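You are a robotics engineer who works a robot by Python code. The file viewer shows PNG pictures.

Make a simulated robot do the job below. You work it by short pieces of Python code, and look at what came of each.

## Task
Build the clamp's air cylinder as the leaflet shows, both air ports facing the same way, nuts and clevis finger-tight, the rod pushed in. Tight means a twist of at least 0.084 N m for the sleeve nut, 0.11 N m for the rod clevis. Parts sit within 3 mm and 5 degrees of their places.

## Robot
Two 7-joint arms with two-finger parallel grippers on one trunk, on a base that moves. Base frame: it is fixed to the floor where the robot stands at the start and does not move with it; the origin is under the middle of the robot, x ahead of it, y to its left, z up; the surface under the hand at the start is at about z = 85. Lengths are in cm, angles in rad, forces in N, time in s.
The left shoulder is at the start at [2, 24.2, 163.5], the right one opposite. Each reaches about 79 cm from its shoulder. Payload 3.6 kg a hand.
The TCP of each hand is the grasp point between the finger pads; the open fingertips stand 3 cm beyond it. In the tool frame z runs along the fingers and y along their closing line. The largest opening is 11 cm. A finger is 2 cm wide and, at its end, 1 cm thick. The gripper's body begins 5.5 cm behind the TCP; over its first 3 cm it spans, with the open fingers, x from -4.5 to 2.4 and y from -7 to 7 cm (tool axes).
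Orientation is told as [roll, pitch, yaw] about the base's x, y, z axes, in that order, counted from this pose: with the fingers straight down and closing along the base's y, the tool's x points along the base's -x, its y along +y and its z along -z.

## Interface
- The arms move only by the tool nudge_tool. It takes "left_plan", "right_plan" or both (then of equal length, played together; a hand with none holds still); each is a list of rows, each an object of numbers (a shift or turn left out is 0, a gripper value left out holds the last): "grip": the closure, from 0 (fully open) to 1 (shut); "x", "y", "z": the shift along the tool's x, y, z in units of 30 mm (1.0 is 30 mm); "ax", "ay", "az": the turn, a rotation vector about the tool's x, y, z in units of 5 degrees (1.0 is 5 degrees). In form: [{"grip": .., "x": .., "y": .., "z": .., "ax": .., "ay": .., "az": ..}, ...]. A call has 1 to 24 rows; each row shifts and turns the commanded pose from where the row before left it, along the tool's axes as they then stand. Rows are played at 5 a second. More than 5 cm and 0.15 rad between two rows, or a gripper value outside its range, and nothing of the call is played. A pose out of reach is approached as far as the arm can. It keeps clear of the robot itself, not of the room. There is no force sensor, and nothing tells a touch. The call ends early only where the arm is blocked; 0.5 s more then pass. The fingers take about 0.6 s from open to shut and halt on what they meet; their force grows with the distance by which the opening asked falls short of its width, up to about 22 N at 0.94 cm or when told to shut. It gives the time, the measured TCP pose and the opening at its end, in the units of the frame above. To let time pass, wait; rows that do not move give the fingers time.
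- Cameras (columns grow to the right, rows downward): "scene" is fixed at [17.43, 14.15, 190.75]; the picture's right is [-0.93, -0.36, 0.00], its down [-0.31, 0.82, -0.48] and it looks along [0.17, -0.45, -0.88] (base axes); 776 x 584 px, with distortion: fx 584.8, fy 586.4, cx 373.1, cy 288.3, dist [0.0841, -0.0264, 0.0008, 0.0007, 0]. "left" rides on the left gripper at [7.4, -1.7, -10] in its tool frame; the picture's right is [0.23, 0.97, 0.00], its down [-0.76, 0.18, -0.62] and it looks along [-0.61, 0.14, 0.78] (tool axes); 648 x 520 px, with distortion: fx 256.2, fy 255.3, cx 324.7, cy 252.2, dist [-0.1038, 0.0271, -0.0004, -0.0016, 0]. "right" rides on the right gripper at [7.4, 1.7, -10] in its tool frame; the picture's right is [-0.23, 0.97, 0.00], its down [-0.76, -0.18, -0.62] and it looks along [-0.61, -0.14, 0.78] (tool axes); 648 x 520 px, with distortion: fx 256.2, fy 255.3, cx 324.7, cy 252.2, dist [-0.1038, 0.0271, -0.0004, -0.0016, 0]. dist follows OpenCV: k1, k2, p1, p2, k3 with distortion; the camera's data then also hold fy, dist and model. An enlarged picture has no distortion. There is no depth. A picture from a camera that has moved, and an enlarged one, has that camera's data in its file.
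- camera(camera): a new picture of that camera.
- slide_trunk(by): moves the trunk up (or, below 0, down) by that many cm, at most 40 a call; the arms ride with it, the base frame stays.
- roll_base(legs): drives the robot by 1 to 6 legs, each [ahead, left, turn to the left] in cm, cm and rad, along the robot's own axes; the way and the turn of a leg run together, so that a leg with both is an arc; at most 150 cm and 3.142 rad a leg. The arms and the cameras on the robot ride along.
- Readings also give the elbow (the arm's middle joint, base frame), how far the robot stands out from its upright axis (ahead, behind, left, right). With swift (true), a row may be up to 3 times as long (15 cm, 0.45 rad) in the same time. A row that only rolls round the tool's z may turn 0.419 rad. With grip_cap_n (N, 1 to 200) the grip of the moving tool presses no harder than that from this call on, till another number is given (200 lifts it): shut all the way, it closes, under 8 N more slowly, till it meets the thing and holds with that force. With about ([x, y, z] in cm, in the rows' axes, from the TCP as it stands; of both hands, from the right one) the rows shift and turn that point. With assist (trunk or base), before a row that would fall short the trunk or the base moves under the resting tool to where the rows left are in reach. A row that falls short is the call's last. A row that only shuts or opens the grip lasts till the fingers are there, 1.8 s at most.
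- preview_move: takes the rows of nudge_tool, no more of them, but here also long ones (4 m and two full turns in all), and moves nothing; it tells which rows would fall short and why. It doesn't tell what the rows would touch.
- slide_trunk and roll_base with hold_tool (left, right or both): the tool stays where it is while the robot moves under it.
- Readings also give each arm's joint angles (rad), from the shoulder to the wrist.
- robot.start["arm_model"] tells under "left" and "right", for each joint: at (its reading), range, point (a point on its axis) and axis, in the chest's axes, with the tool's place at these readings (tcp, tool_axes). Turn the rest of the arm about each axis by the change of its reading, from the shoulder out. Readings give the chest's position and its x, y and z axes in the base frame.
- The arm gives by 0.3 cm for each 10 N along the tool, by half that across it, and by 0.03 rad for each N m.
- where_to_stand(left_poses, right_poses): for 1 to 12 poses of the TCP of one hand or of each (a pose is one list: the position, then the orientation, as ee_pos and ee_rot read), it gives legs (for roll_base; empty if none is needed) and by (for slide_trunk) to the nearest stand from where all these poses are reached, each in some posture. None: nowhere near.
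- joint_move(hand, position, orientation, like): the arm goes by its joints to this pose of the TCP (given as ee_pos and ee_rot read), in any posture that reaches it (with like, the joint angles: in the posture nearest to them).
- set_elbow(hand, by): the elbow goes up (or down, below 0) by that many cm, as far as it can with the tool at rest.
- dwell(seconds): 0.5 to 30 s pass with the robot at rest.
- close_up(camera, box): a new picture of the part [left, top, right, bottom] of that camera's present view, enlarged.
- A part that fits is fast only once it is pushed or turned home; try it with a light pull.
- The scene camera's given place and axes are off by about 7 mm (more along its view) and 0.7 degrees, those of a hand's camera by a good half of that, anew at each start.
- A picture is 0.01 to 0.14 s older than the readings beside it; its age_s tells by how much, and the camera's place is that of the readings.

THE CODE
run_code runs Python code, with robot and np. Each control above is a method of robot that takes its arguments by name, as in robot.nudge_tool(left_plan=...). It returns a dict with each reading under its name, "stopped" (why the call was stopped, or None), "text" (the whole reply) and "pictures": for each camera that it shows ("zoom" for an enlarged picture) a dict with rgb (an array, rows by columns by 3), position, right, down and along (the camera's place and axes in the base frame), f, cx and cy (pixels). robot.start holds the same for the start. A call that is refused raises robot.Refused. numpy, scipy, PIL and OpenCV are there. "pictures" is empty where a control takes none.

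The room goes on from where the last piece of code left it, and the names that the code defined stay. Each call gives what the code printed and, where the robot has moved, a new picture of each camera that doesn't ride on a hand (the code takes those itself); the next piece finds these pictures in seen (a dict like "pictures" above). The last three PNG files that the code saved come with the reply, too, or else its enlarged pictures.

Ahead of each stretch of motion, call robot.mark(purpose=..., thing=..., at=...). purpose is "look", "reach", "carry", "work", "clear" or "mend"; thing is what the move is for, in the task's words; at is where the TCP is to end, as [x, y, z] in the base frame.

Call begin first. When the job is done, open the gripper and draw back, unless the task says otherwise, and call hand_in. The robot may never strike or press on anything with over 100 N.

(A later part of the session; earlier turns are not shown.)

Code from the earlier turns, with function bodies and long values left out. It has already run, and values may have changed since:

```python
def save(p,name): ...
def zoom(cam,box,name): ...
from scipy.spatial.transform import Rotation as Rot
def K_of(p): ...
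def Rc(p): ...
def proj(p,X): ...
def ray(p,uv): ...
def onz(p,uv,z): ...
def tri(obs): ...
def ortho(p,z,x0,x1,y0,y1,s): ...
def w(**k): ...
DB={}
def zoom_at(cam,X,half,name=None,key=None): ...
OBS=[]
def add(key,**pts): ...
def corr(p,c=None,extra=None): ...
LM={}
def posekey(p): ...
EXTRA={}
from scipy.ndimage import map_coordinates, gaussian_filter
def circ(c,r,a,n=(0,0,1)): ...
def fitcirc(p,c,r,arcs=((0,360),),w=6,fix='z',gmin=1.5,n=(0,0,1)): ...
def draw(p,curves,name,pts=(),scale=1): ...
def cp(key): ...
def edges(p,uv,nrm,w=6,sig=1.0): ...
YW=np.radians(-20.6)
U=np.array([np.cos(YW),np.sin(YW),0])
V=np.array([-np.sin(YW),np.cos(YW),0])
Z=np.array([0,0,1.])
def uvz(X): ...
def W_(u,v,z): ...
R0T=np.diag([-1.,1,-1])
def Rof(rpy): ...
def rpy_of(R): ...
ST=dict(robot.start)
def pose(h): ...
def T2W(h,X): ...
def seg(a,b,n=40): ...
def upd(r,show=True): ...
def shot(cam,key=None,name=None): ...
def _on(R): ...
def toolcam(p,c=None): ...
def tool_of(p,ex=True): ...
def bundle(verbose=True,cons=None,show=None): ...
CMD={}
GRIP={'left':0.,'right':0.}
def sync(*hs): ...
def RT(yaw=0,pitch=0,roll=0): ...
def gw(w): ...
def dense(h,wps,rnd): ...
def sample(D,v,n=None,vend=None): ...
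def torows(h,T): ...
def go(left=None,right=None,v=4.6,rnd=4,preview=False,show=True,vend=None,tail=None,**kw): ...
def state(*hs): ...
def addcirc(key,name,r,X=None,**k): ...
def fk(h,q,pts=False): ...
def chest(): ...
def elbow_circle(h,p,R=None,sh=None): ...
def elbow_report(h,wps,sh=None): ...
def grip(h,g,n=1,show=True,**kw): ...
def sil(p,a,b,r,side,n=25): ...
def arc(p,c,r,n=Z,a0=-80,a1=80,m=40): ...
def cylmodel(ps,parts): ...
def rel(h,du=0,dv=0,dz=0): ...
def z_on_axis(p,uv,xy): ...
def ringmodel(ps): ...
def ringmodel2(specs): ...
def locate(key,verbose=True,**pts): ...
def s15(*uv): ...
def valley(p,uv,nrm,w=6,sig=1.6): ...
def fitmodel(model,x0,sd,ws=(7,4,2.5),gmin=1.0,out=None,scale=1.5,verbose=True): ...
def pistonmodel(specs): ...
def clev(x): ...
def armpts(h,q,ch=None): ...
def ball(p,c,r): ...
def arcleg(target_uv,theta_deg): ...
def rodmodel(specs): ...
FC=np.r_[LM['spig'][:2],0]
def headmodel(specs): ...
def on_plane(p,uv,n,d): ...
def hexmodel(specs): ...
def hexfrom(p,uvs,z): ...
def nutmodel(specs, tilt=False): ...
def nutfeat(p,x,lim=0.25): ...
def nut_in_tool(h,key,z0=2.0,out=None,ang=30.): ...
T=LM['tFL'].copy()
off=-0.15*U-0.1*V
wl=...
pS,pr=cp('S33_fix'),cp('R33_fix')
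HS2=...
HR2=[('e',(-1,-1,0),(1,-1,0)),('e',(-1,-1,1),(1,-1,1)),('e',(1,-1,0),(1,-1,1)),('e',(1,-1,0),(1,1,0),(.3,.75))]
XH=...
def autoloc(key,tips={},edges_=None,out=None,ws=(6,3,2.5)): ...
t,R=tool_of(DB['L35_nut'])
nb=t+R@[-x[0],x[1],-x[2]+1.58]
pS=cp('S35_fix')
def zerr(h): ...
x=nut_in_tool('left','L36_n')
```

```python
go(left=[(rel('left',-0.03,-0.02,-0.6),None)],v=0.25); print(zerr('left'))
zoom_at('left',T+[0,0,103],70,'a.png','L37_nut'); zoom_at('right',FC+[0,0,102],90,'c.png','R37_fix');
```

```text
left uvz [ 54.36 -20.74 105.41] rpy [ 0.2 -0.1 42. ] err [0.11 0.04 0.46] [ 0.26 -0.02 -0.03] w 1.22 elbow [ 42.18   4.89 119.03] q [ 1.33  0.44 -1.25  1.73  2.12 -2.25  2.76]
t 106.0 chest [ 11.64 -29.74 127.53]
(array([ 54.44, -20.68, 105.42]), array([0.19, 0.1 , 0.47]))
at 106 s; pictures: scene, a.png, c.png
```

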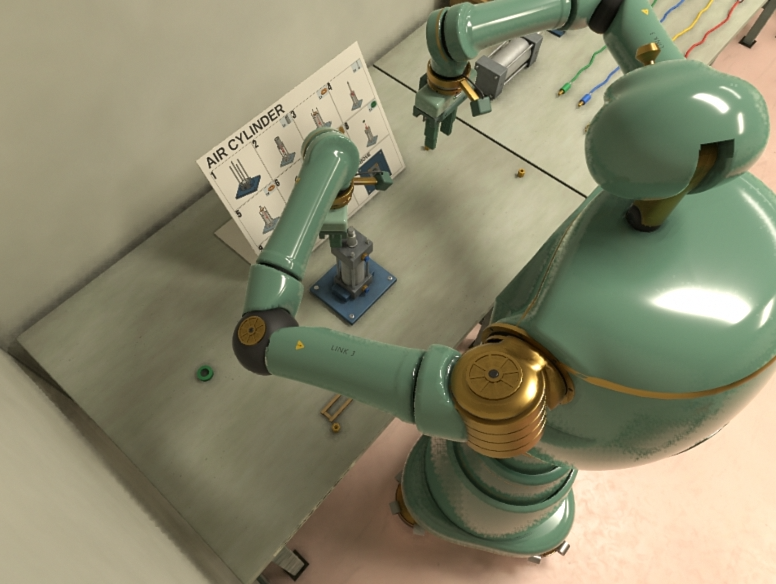

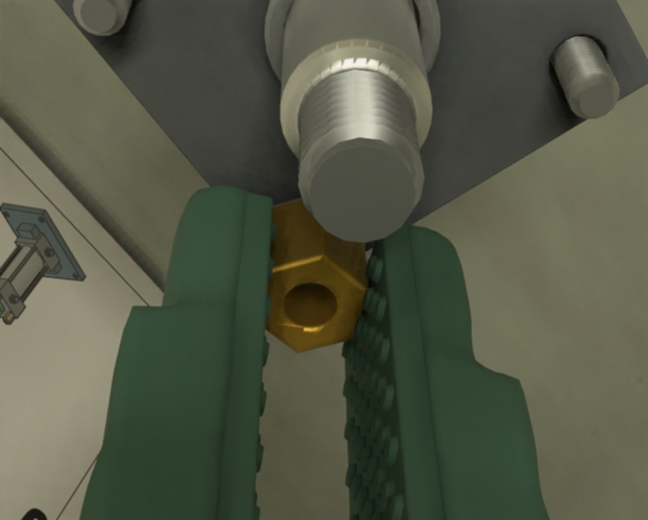

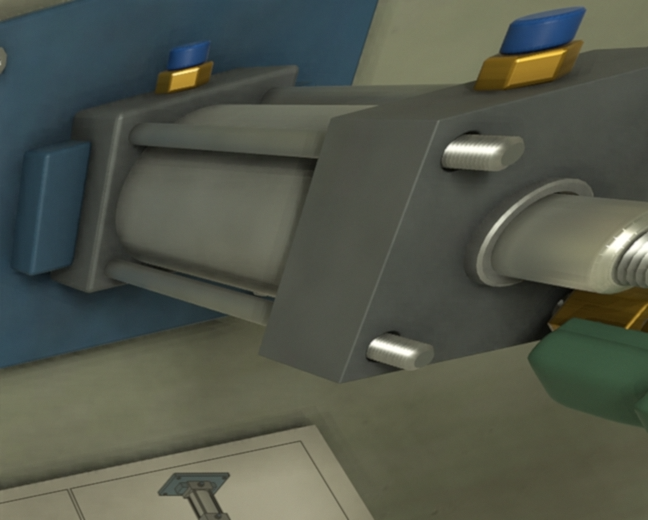

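```python
def roll(h,deg,dz=0.,rate=21.,preview=False,show=True,grips=None,ease=True,**kw):
    # clockwise from above for deg>0
    n=max(1,int(np.ceil(abs(deg)/rate+(1 if ease else 0)))); w=np.ones(n)
    if ease and n>2: w[0]=w[-1]=0.5
    w=w/w.sum(); rows=[]
    for i in range(n):
        r=dict(az=float(deg*w[i]/5))
        if dz: r['z']=float(dz*w[i]/3)
        if grips is not None: r['grip']=float(grips)
        rows.append(r)
    if preview: print(robot.preview_move(**{h+'_plan':rows})['text']); return
    r=robot.nudge_tool(**{h+'_plan':rows},**kw); upd(r,False)
    if r.get('stopped'): print(r['text'][:300]); sync(h)
    else:
        p,R=CMD[h]; CMD[h]=(p+R[:,2]*dz,R@Rot.from_rotvec([0,0,np.radians(deg)]).as_matrix())
        if grips is not None: GRIP[h]=float(grips)
    if show: state(h)
    return r
roll('left',324,preview=True)
robot.mark(purpose='work',thing='sleeve nut 1',at=np.round(T+[0,0,104.9],1).tolist())
roll('left',170); print(zerr('left'))
zoom_at('left',T+[0,0,103],70,'a.png','L38_nut'); zoom_at('right',FC+[0,0,102],90,'c.png','R38_fix'); zoom_at('scene',T+[0,0,102],65,'b.png','S38_fix');
```

```text
every row is in reach
left uvz [ 54.36 -20.73 105.36] rpy [-1.000e-01 -2.000e-01 -1.279e+02] err [0.11 0.04 0.41] [-0.04  0.18  0.15] w 1.22 elbow [ 41.28   3.73 115.43] q [ 1.2   0.39 -1.08  1.73  2.15 -2.48 -0.09]
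t 108.4 chest [ 11.65 -29.74 127.53]
(array([ 54.39, -20.67, 105.38]), array([0.14, 0.1 , 0.43]))
at 108 s; pictures: scene, a.png, c.png, b.png
```

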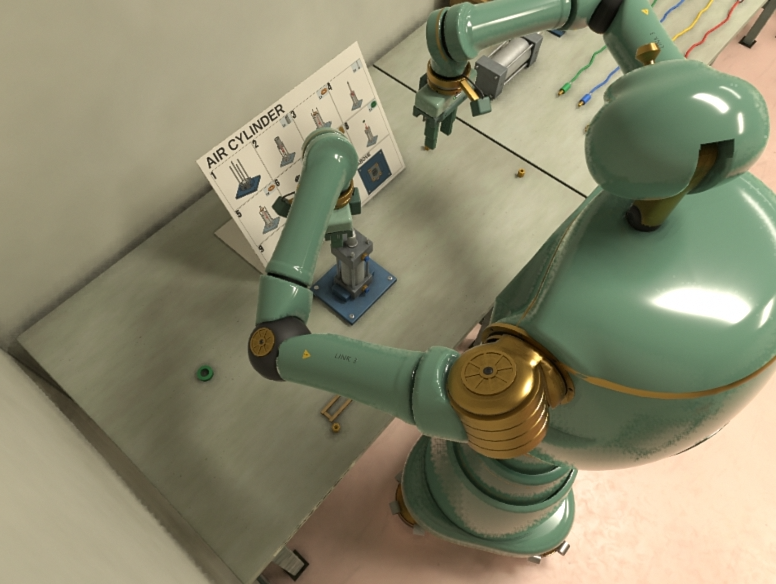

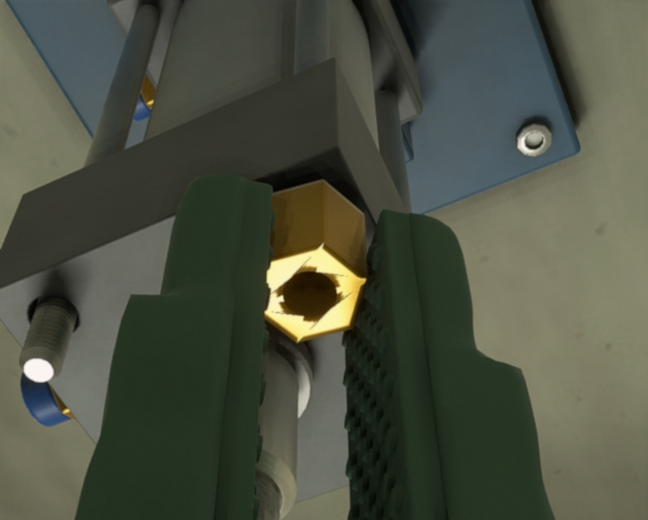

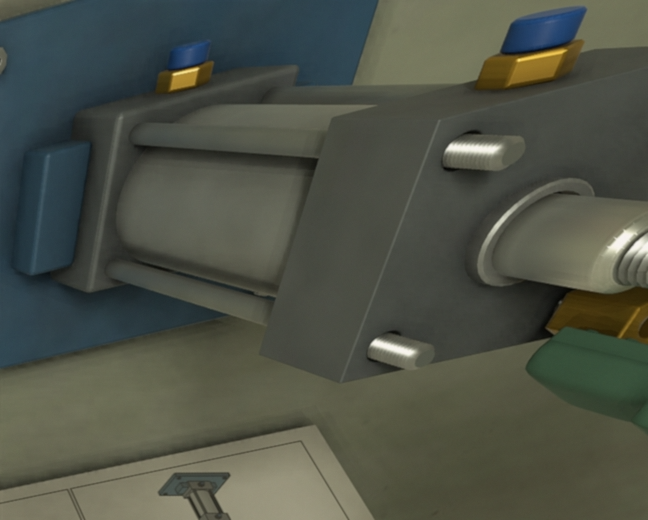

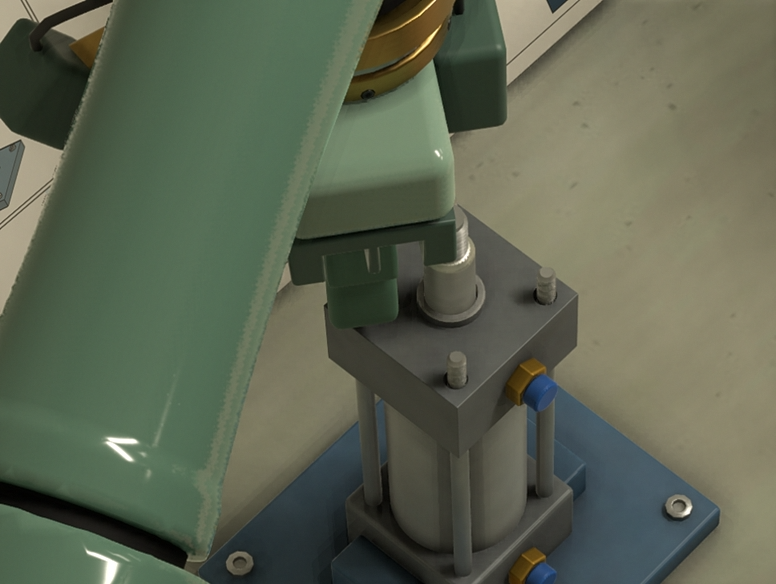

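```python
XH[3:5]=0; XH[2]=101.24; XH[5]=0.1; XH[6]=2.776
autoloc('L38_nut',dict(tNL=(38,370),bFL=(534,139)),[('e',(1,1,0),(-1,1,0),(.1,.9)),('e',(1,1,0),(1,-1,0),(.02,.2))][:1],out='a.png')
p=cp('L38_nut'); t,R=tool_of(DB['L38_nut']); print('tcp',uvz(t))
x0=[*uvz(LM['tFL'])[:2],103.3,-128+30,1.293,1.58,0.334]
x=fitmodel(nutmodel([(p,nutfeat(p,x0,.4))]),x0,[.01,.01,.5,10,.002,.005,.002],ws=(9,4,2.5),out=['b.png']); print(np.round(x,3),'gap',x[2]-1.58-XH[2])
roll('left',154); print(zerr('left'))
zoom_at('left',T+[0,0,103],70,'c.png','L39_nut');
```

```text
L38_nut extra [-3.3710e-01 -3.0000e-04 -2.1000e-03 -2.3020e-01 -4.5255e+00  2.3460e-01]
tcp [ 54.53 -21.56 104.42]
fit ['11/30:0.2', '1/10:-1.1', '4/10:0.7', '3/10:-0.2', '2/10:-0.7']
[ 54.44  -20.65  103.229 -97.222   1.293   1.58    0.334] gap 0.40878082895473256
left uvz [ 54.48 -20.65 105.34] rpy [ 0.1 -0.1 78. ] err [0.23 0.12 0.39] [0.08 0.02 0.01] w 1.22 elbow [ 41.29   3.13 114.37] q [ 1.16  0.37 -1.02  1.73  2.19 -2.58 -2.72]
t 110.5 chest [ 11.68 -29.75 127.51]
(array([ 54.44, -20.61, 105.3 ]), array([0.19, 0.16, 0.35]))
at 110 s; pictures: scene, a.png, b.png, c.png
```

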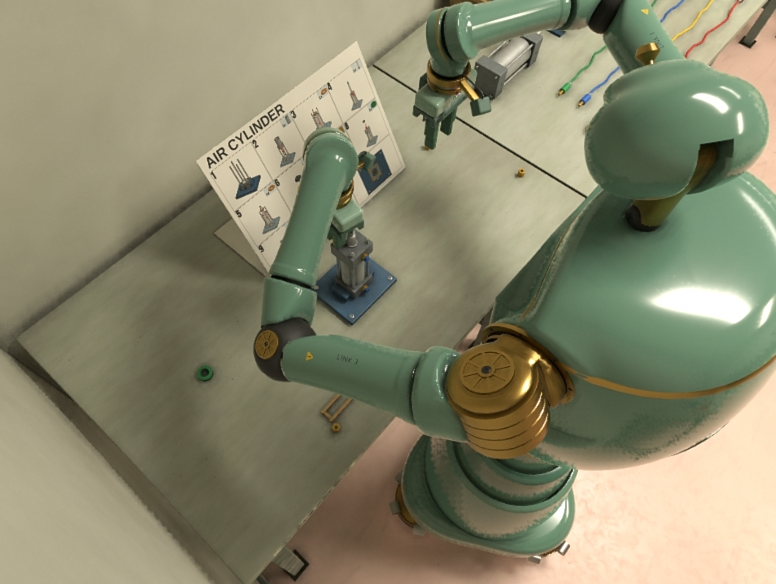

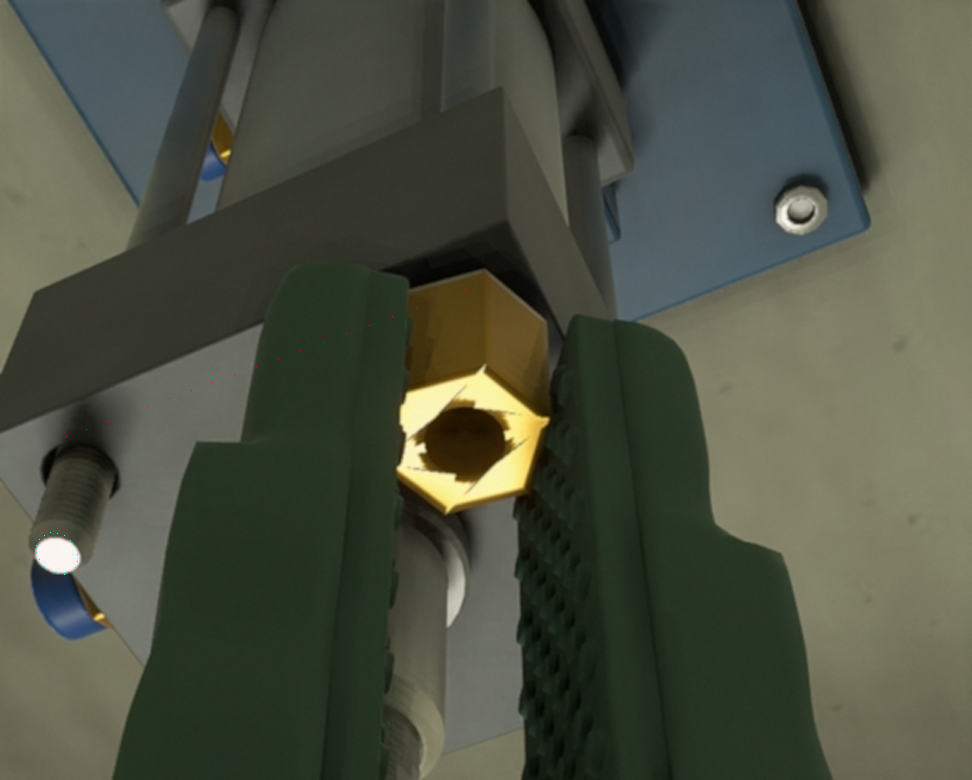

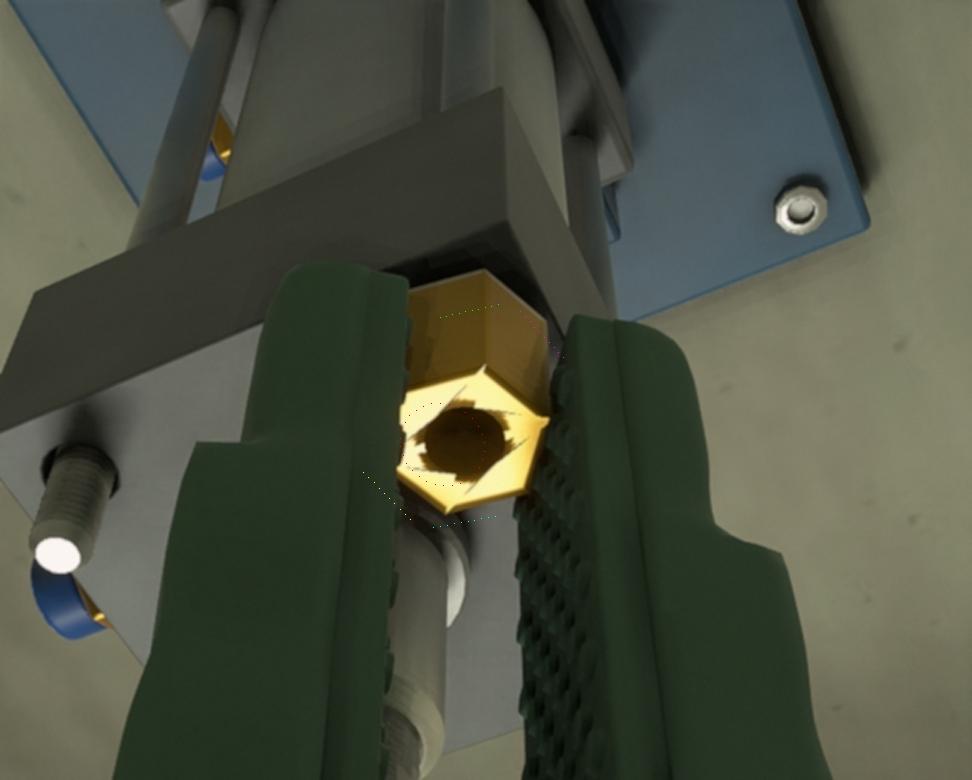

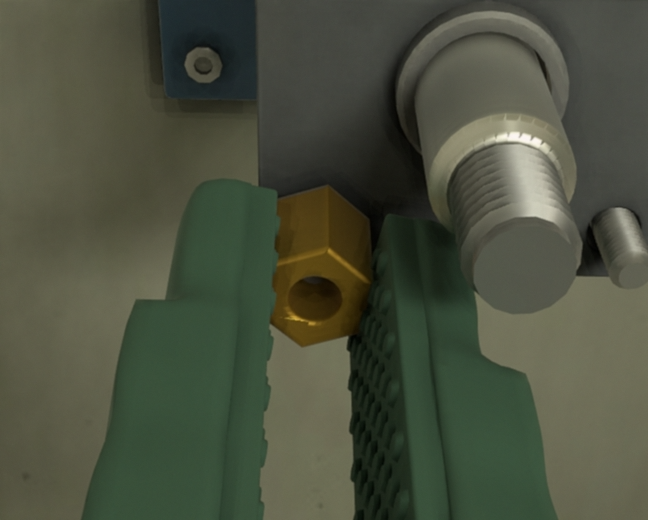

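```python
OBS[:]=[o for o in OBS if o[0]!='L38_nut']; EXTRA.pop(posekey(DB['L38_nut']))
def play(h,steps,show=False,**kw):
    # steps: (world shift, roll in deg about tool z, grip or None)
    p,R=CMD[h]; rows=[]; g=GRIP[h]
    for d,a,gg in steps:
        dl=R.T@np.array(d,float)/3; row={}
        if np.abs(dl).max()>0: row.update(x=float(dl[0]),y=float(dl[1]),z=float(dl[2]))
        if a: row['az']=float(a/5)
        if gg is not None: g=float(gg); row['grip']=g
        if not row: row['x']=0.
        rows.append(row); p=p+d; R=R@Rot.from_rotvec([0,0,np.radians(a)]).as_matrix()
    r=robot.nudge_tool(**{h+'_plan':rows},**kw); upd(r,False)
    if r.get('stopped'): print(r['text'][:300]); sync(h); raise RuntimeError('stopped')
    CMD[h]=(p,R); GRIP[h]=g
    if show: state(h)
O3=np.zeros(3)
def rewind(h,out,deg=300,dz=0.,lift=1.6,wopen=1.95,side=0.5,shift=O3):
    o=out*side; n=int(np.ceil((deg-32)/23.5)); a=(deg-32)/n
    st=[(O3,0,gw(wopen)),(Z*lift*.5+o*.3,-8,None),(Z*lift*.5+o*.7,-8,None)]+[(O3,-a,None)]*n+[(-o*.8-Z*lift*.4+shift,-8,None),(-o*.2-Z*(lift*.6-dz),-8,None),(O3,0,None),(O3,0,1.0)]
    play(h,st)
def brief(h):
    m,e=zerr(h); p,R=pose(h); print('tcp',m,'err',e,'yawerr %.2f'%np.degrees(Rot.from_matrix(R@CMD[h][1].T).as_rotvec()[2]),'w',ST[h+'_gripper_width'],'j7 %.2f'%ST[h+'_joint angles'][6],'t',ST['t']); return m
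OUT=(T-FC)/np.linalg.norm(T-FC)
rewind('left',OUT,dz=0.1); brief('left')
zoom_at('left',T+[0,0,103],56,'a.png','L40_nut')
r=roll('left',300,show=False); brief('left')
zoom_at('left',T+[0,0,103],56,'b.png','L41_nut');
```

```text
tcp [ 54.54 -20.6  105.21] err [0.29 0.18 0.16] yawerr -0.15 w 1.22 j7 2.00 t 115.0
tcp [ 54.42 -20.67 105.12] err [0.17 0.1  0.07] yawerr -0.16 w 1.22 j7 -2.79 t 118.6
at 119 s; pictures: scene, a.png, b.png
```

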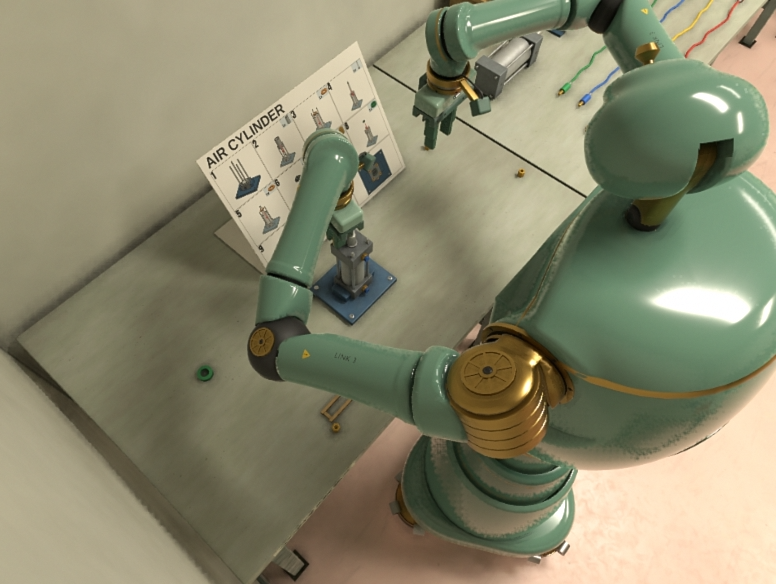

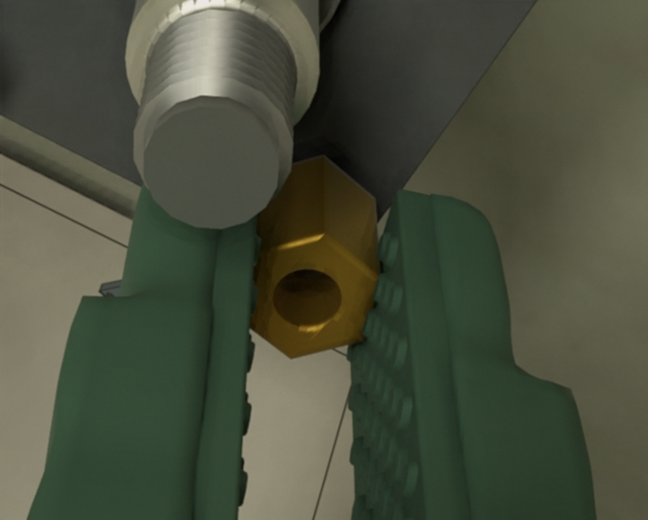

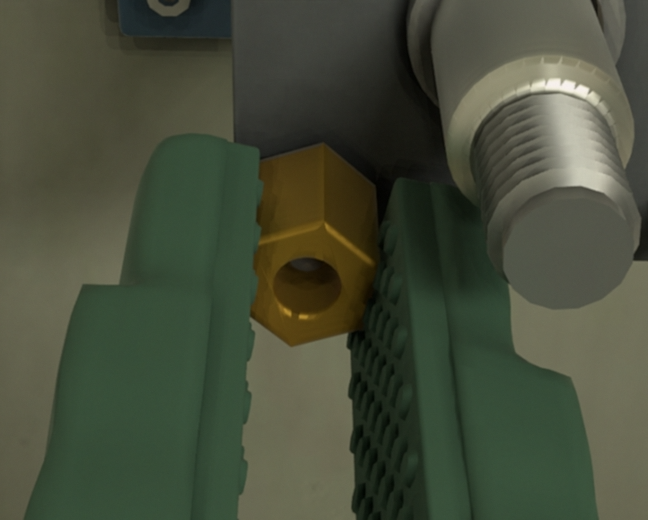

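```python
def tipfit(p,n,w=7):
    c,r,e,k=fitcirc(p,LM[n],0.2,w=w,fix='zr'); return proj(p,c)[0],k
def reg(h,key,X,half=115,tips=(),edges_=(),out=None):
    # coarse 2D search, then 6-dof refinement, on the head's top edges and free tips
    p=zoom_at(h,X,half,None,key); sg=np.r_[[0.0012]*3,[0.1,0.1,0.06]]
    cur=[X_ for _,X_ in headmodel([(None,list(edges_))])(XH)]+[circ(LM[n],0.2,np.radians(np.arange(0,360,20.))) for n in tips]
    im=gaussian_filter(p['rgb'].astype(float),(1.2,1.2,0)); gy,gx=np.gradient(im,axis=(0,1)); q=corr(p)
    UV=[proj(q,X_) for X_ in cur]; NR=[]
    for uv in UV:
        tg=np.gradient(uv,axis=0); tg/=np.linalg.norm(tg,axis=1)[:,None]; NR.append(np.c_[tg[:,1],-tg[:,0]])
    uv=np.concatenate(UV); nr=np.concatenate(NR); H,W=im.shape[:2]; best=(-1,0,0)
    for dx in range(-16,17):
        for dy in range(-16,17):
            u=np.clip(np.round(uv[:,0]+dx).astype(int),0,W-1); v=np.clip(np.round(uv[:,1]+dy).astype(int),0,H-1)
            s=np.minimum(np.linalg.norm(gx[v,u]*nr[:,:1]+gy[v,u]*nr[:,1:],axis=1),6).mean()
            if s>best[0]: best=(s,dx,dy)
    d=(np.array(X)-q['position'])@q['along']; e0=np.r_[0,0,0,-(best[1]*q['right']+best[2]*q['down'])*d/p['f']]
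    def m(e):
        q=corr(p,None,e); return [(q,X_) for X_ in cur]
    x0=e0.copy()
    e=fitmodel(m,x0,sg*3,ws=(4,2.5,2.5),verbose=False); EXTRA[posekey(p)]=e
    if out: draw(corr(p,None,e),cur,out,scale=1.5)
    return best,e
def nutheight(h,n,key,out=None,z0=103.1):
    p=zoom_at(h,np.r_[LM[n][:2],z0-.4],56,None,key); q=cp(key); yaw=np.degrees(Rot.from_matrix(Rot.from_euler('z',-YW).as_matrix()@CMD[h][1]@R0T).as_euler('xyz'))[2]
    x0=[*uvz(LM[n])[:2],z0,yaw+30,1.293,1.58,0.334]
    x=fitmodel(nutmodel([(q,nutfeat(q,x0,.4))]),x0,[.01,.01,.5,10,.001,.001,.001],ws=(8,4,2.5),out=[out],verbose=False); print('nut',np.round(x[:3],3),'lag %.1f'%(x[3]-yaw-30),'gap %.3f'%(x[2]-1.58-XH[2])); return x
E78=[('e',(1,1,0),(1,-1,0),(.35,.95)),('e',(1,-1,0),(-1,-1,0)),('e',(-1,-1,0),(-1,1,0)),('e',(-1,1,0),(1,1,0),(.03,.2))]
print(reg('left','L41_reg',FC+[0,0,101.5],110,('tFR','tNR','tNL'),E78,out='a.png'))
x=nutheight('left','tFL','L41_nut',out='b.png')
```

```text
((np.float64(4.758981189108776), -2, -5), array([-0.0006635 , -0.00029644, -0.00512447,  0.01490226,  0.0913833 ,
       -0.00902877]))
nut [ 54.427 -20.674 103.058] lag 0.4 gap 0.238
at 119 s; pictures: a.png, b.png
```

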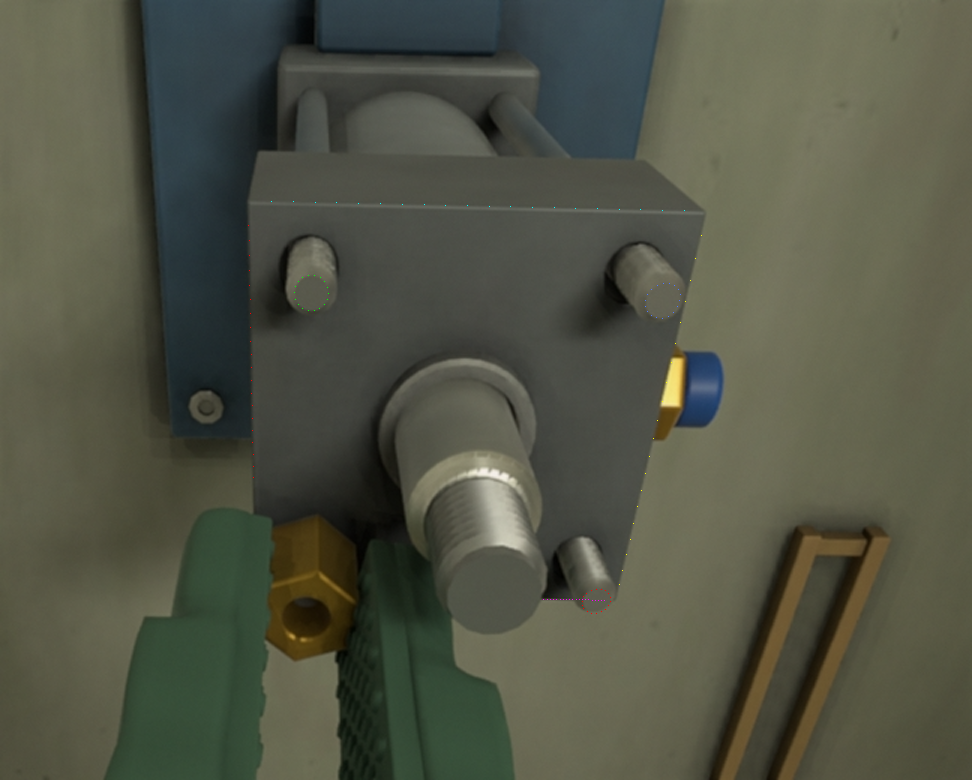

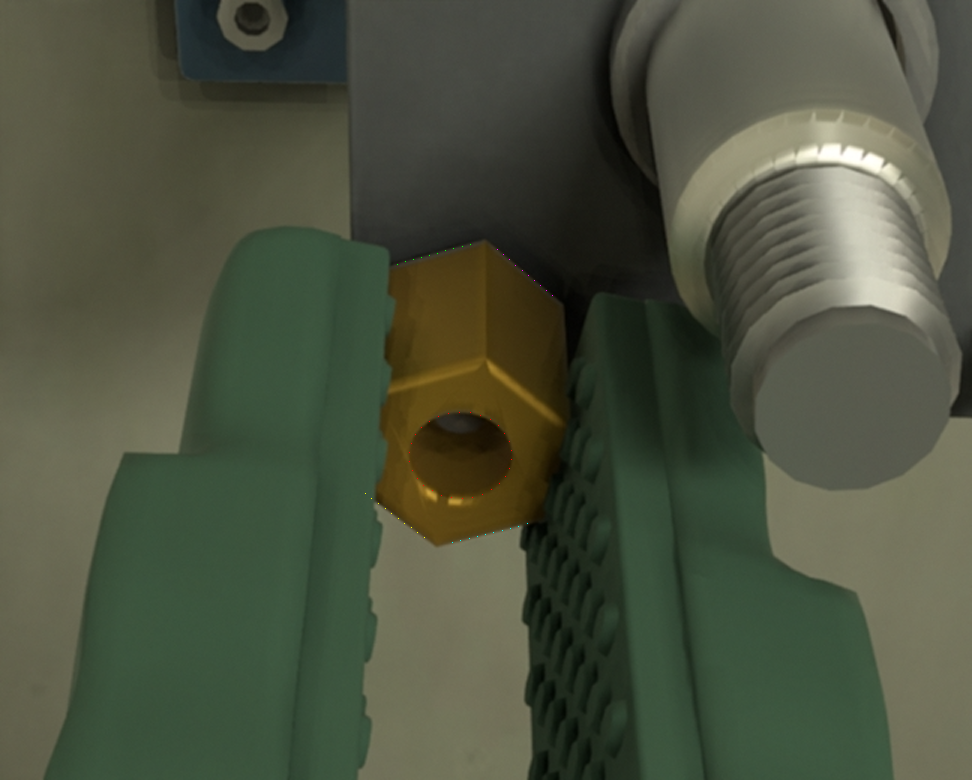

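```python
rewind('left',OUT,dz=-0.1,shift=W_(-0.05,-0.03,0)); brief('left')
r=roll('left',300,show=False); brief('left')
print(reg('left','L42_reg',FC+[0,0,101.5],110,('tFR','tNR','tNL'),E78,out='a.png'))
x=nutheight('left','tFL','L42_nut',out='b.png',z0=102.96)
```

```text
tcp [ 54.39 -20.63 105.07] err [0.19 0.18 0.12] yawerr 0.08 w 1.22 j7 1.97 t 123.1
tcp [ 54.5  -20.72 104.98] err [0.3  0.08 0.03] yawerr -0.33 w 1.22 j7 -2.85 t 126.7
((np.float64(4.847042045440868), -2, 1), array([-0.00245258, -0.00111506, -0.00032845, -0.03139059, -0.0334643 ,
       -0.06083203]))
nut [ 54.427 -20.651 102.95 ] lag -0.1 gap 0.130
at 127 s; pictures: scene, a.png, b.png
```

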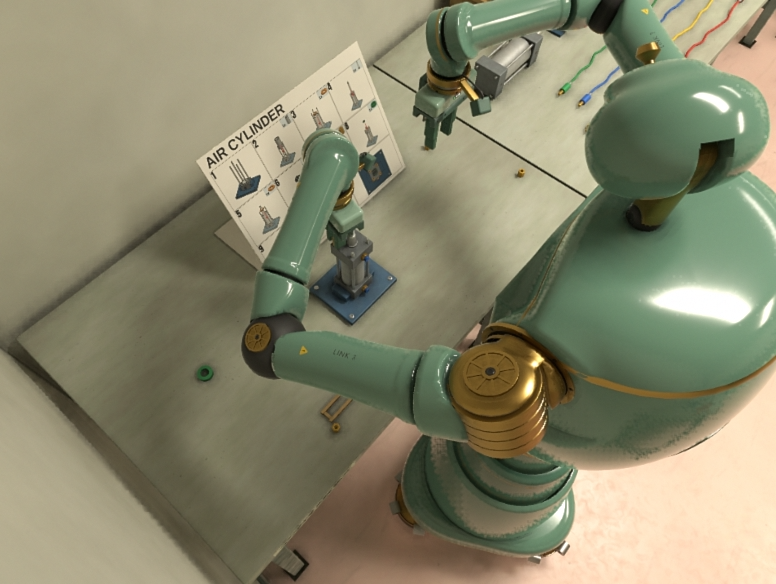

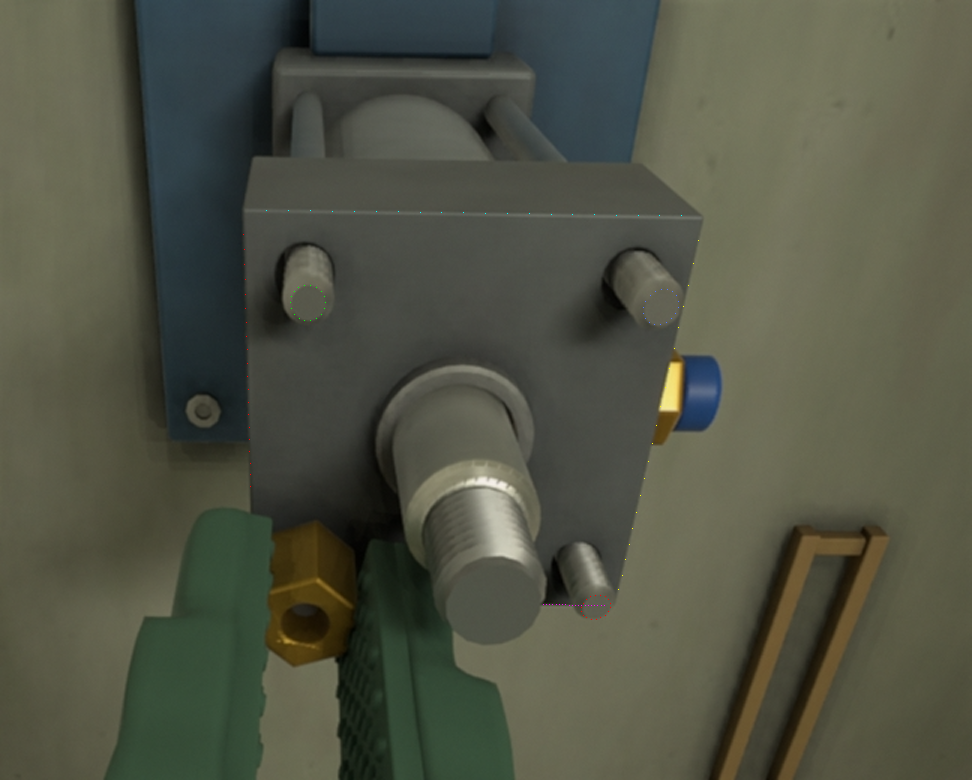

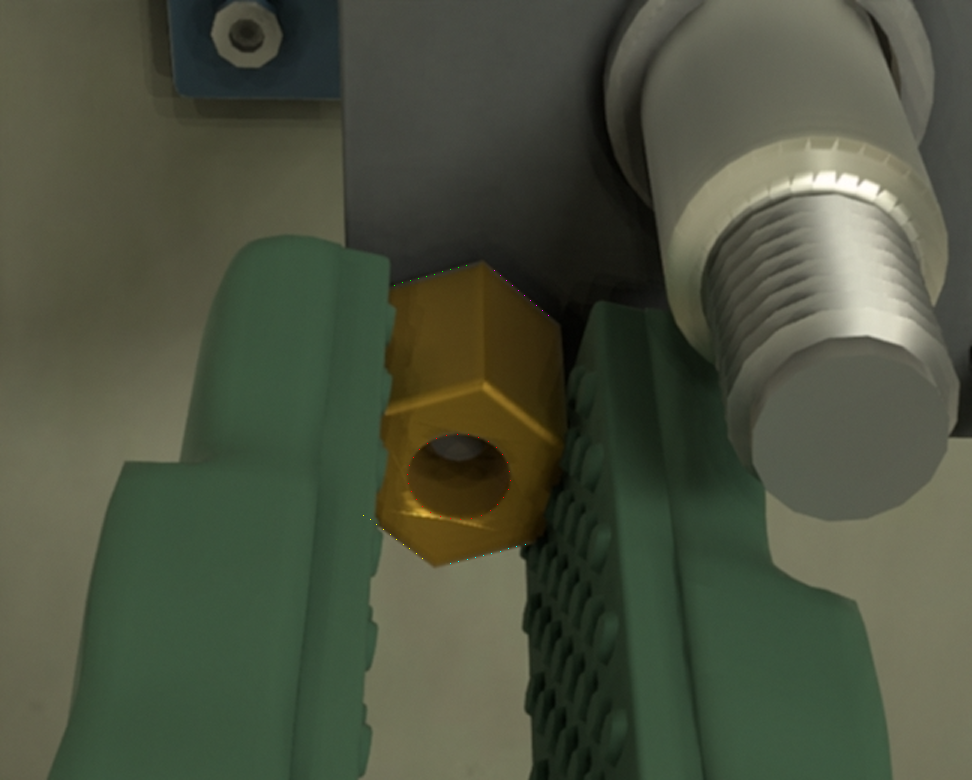

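```python
def snug(h,steps,w0=1.22):
    tot=0
    for a in steps:
        roll(h,a,show=False,rate=22); tot+=a; w=ST[h+'_gripper_width']; print(tot,end=': '); brief(h)
        if w>w0+0.045: return tot,True
    return tot,False
rewind('left',OUT,dz=-0.1); brief('left')
print(snug('left',[200,50,50]))
print(reg('left','L43_reg',FC+[0,0,101.5],110,('tFR','tNR','tNL'),E78,out='a.png'))
x=nutheight('left','tFL','L43_nut',out='b.png',z0=102.85)
```

```text
tcp [ 54.56 -20.62 104.94] err [0.37 0.19 0.09] yawerr 0.14 w 1.22 j7 1.93 t 131.3
200: tcp [ 54.35 -20.62 104.98] err [0.15 0.19 0.13] yawerr -0.12 w 1.22 j7 -1.28 t 133.9
250: tcp [ 54.42 -20.58 104.99] err [0.22 0.23 0.14] yawerr -0.14 w 1.22 j7 -2.09 t 135.0
300: tcp [ 54.52 -20.61 104.89] err [0.33 0.19 0.04] yawerr -0.10 w 1.22 j7 -2.90 t 136.1
(300, False)
((np.float64(4.861701440547682), -8, 1), array([-0.00539766, -0.00060942, -0.00106692, -0.11562786,  0.00985518,
       -0.06261829]))
nut [ 54.43  -20.65  102.877] lag -0.4 gap 0.057
at 136 s; pictures: scene, a.png, b.png
```

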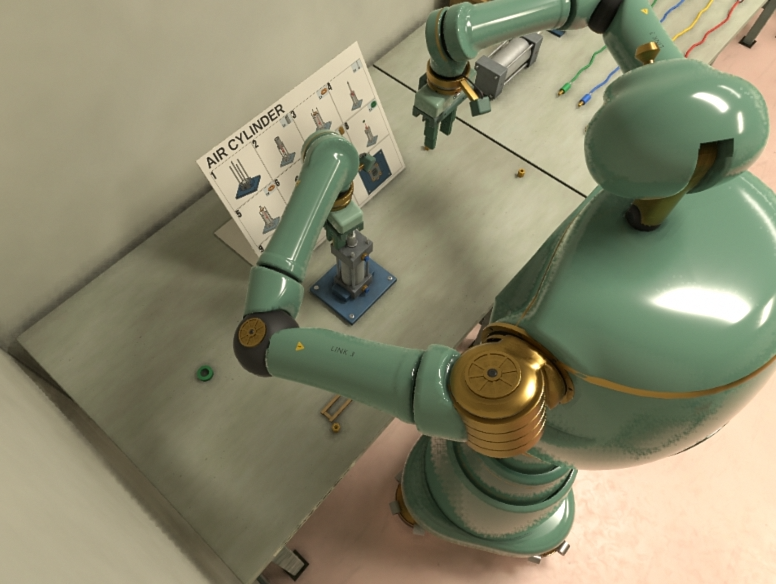

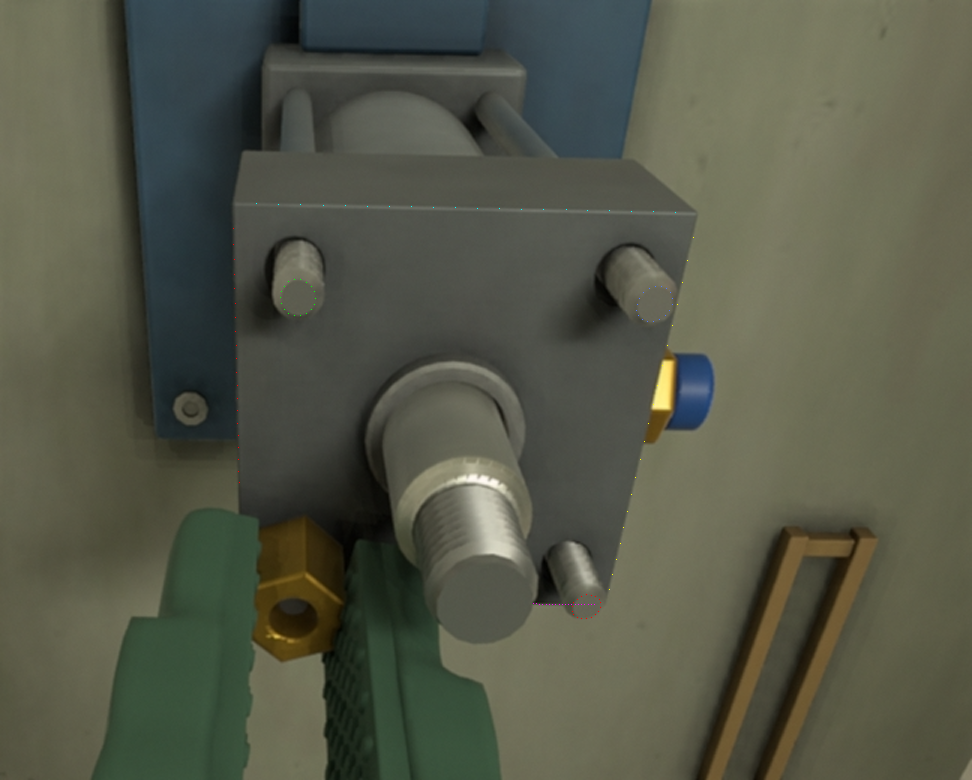

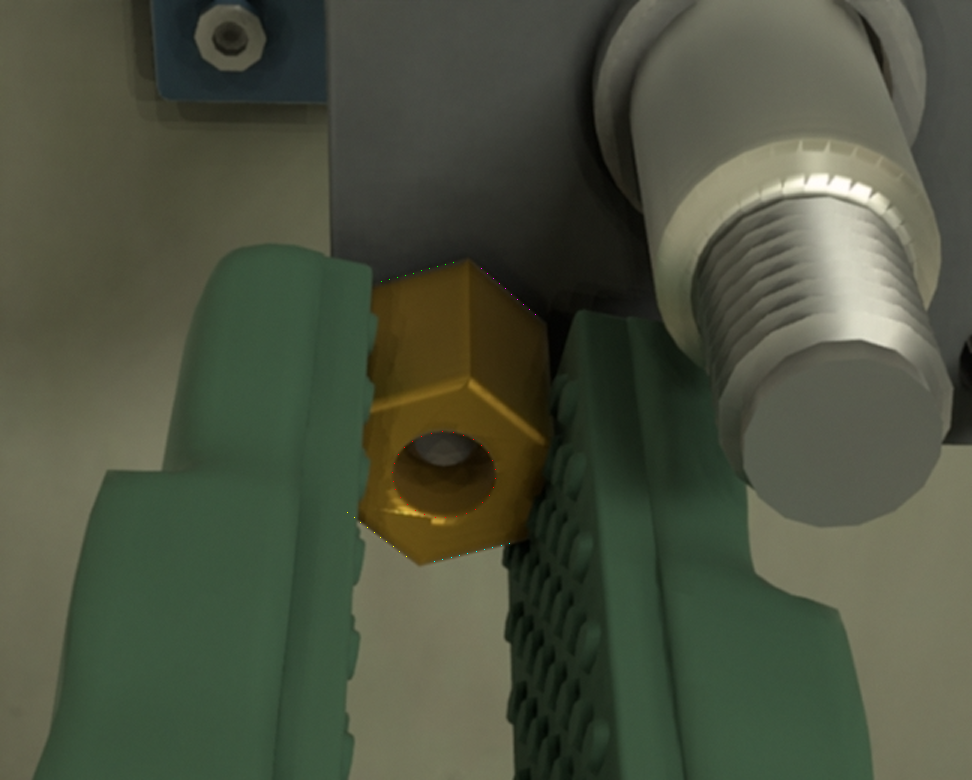

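```python
rewind('left',OUT,dz=-0.05,shift=W_(-0.04,-0.05,0)); brief('left')
print(snug('left',[90,50,50,50,50]))
zoom_at('left',T2W('left',[0,0,2.5])[0],56,'a.png','L44_nut');
```

```text
tcp [ 54.32 -20.66 105.01] err [0.17 0.19 0.21] yawerr -0.26 w 1.22 j7 1.90 t 140.6
90: tcp [ 54.47 -20.62 104.93] err [0.31 0.23 0.13] yawerr 0.07 w 1.22 j7 0.48 t 142.2
140: tcp [ 54.49 -20.59 104.92] err [0.33 0.26 0.12] yawerr -0.12 w 1.22 j7 -0.33 t 143.3
190: tcp [ 54.44 -20.69 104.9 ] err [0.28 0.16 0.1 ] yawerr -0.10 w 1.22 j7 -1.14 t 144.4
240: tcp [ 54.42 -20.67 104.92] err [0.26 0.18 0.12] yawerr -0.34 w 1.23 j7 -1.96 t 145.5
290: tcp [ 54.48 -20.66 104.88] err [0.33 0.2  0.08] yawerr 0.15 w 1.23 j7 -2.76 t 146.6
(290, False)
at 147 s; pictures: scene, a.png
```

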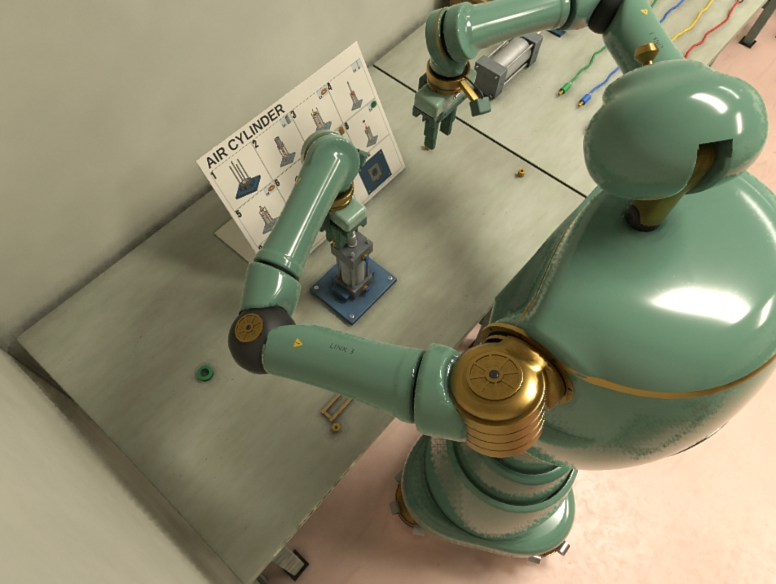

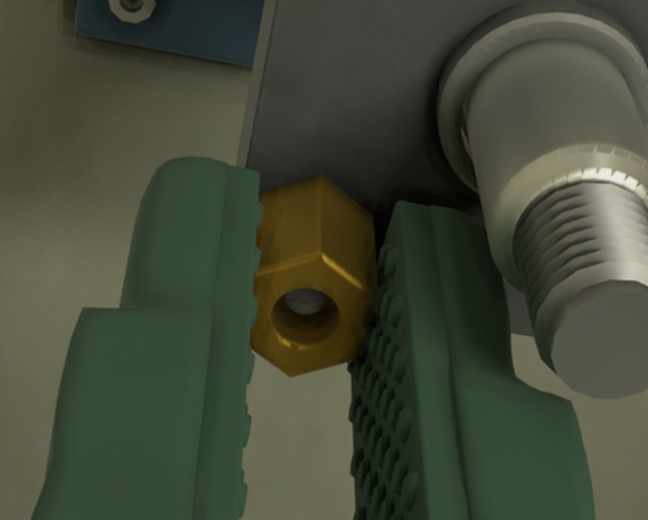

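```python
E88=[('e',(1,1,0),(1,-1,0),(.35,.95)),('e',(1,-1,0),(-1,-1,0)),('e',(-1,-1,0),(-1,1,0)),('e',(-1,1,0),(1,1,0),(.03,.15))]
print(reg('left','L44_reg',FC+[0,0,101.5],110,('tFR','tNR','tNL'),E88,out='a.png'))
x=nutheight('left','tFL','L44_nut',out='b.png',z0=102.8)
```

```text
((np.float64(4.035940180260073), -4, 1), array([ 8.97722455e-03, -1.15481598e-05, -4.53503460e-03, -6.37131762e-02,
        1.34813381e-01, -1.73989223e-02]))
nut [ 54.417 -20.65  102.741] lag 0.8 gap -0.079
at 147 s; pictures: a.png, b.png
```

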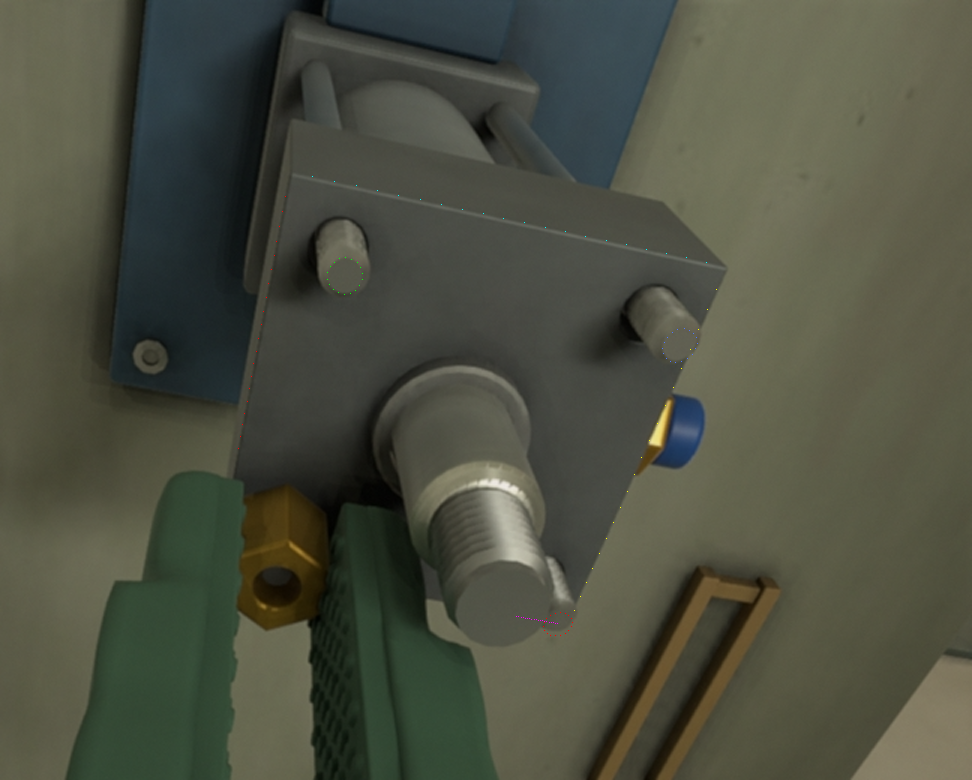

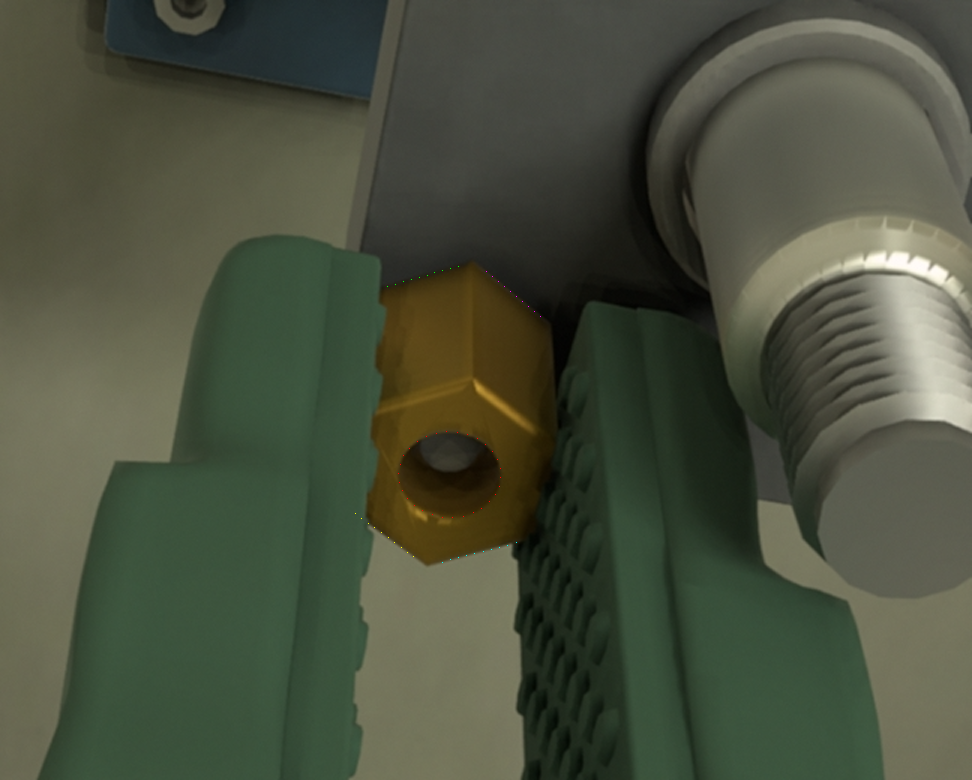

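```python
rewind('left',OUT,dz=-0.05); brief('left')
print(snug('left',[50,50,50,50,50,50]))
zoom_at('left',T2W('left',[0,0,2.5])[0],56,'a.png','L45_nut');
```

```text
tcp [ 54.35 -20.63 104.88] err [0.2  0.22 0.13] yawerr -0.30 w 1.23 j7 2.01 t 151.2
50: tcp [ 54.52 -20.64 104.86] err [0.37 0.21 0.11] yawerr 0.37 w 1.3 j7 1.25 t 152.6
(50, True)
at 153 s; pictures: scene, a.png
```

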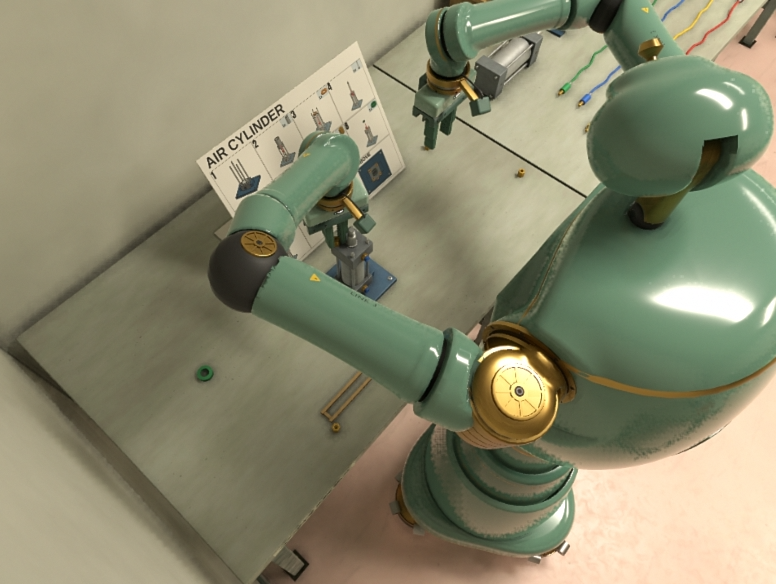

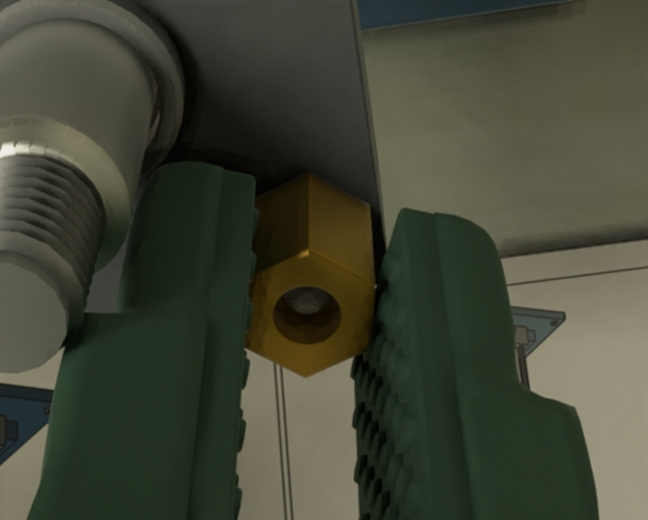

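```python
print(ST['left_elbow'],uvz(ST['left_elbow']),ST['left_joint angles'])
p=zoom_at('scene',W_(36,-3,86),65,'a.png','S46_frame'); q=cp('S46_frame')
print('nut3',hexfrom(cp('R32_nut3'),[(315,249),(338,248),(354,264),(345,286),(320,286),(304,268)],86.67))
print('nut4',hexfrom(cp('R32_nut4'),[(284,224),(317,229),(341,261),(338,289),(306,286),(279,254)],86.67))
pL=cp('L1_nut2'); print([uvz(onz(pL,uv,z)) for uv in ((223,315),(216,334),(180,386),(174,403)) for z in (85.9,)])
```

```text
[41.48, -11.59, 134.61] [ 42.91   3.75 134.61] [1.918, 0.391, -2.049, 1.719, 2.182, -1.393, 1.248]
nut3 (array([ 64.66, -62.26]), 'AF 1.27', 'flat normal -12.9')
nut4 (array([ 43.39, -70.26]), 'AF 1.25', 'flat normal -19.2')
[array([36.05,  1.1 , 85.9 ]), array([36.58,  1.24, 85.9 ]), array([38.21,  1.13, 85.9 ]), array([38.72,  1.27, 85.9 ])]
at 153 s; pictures: a.png
```

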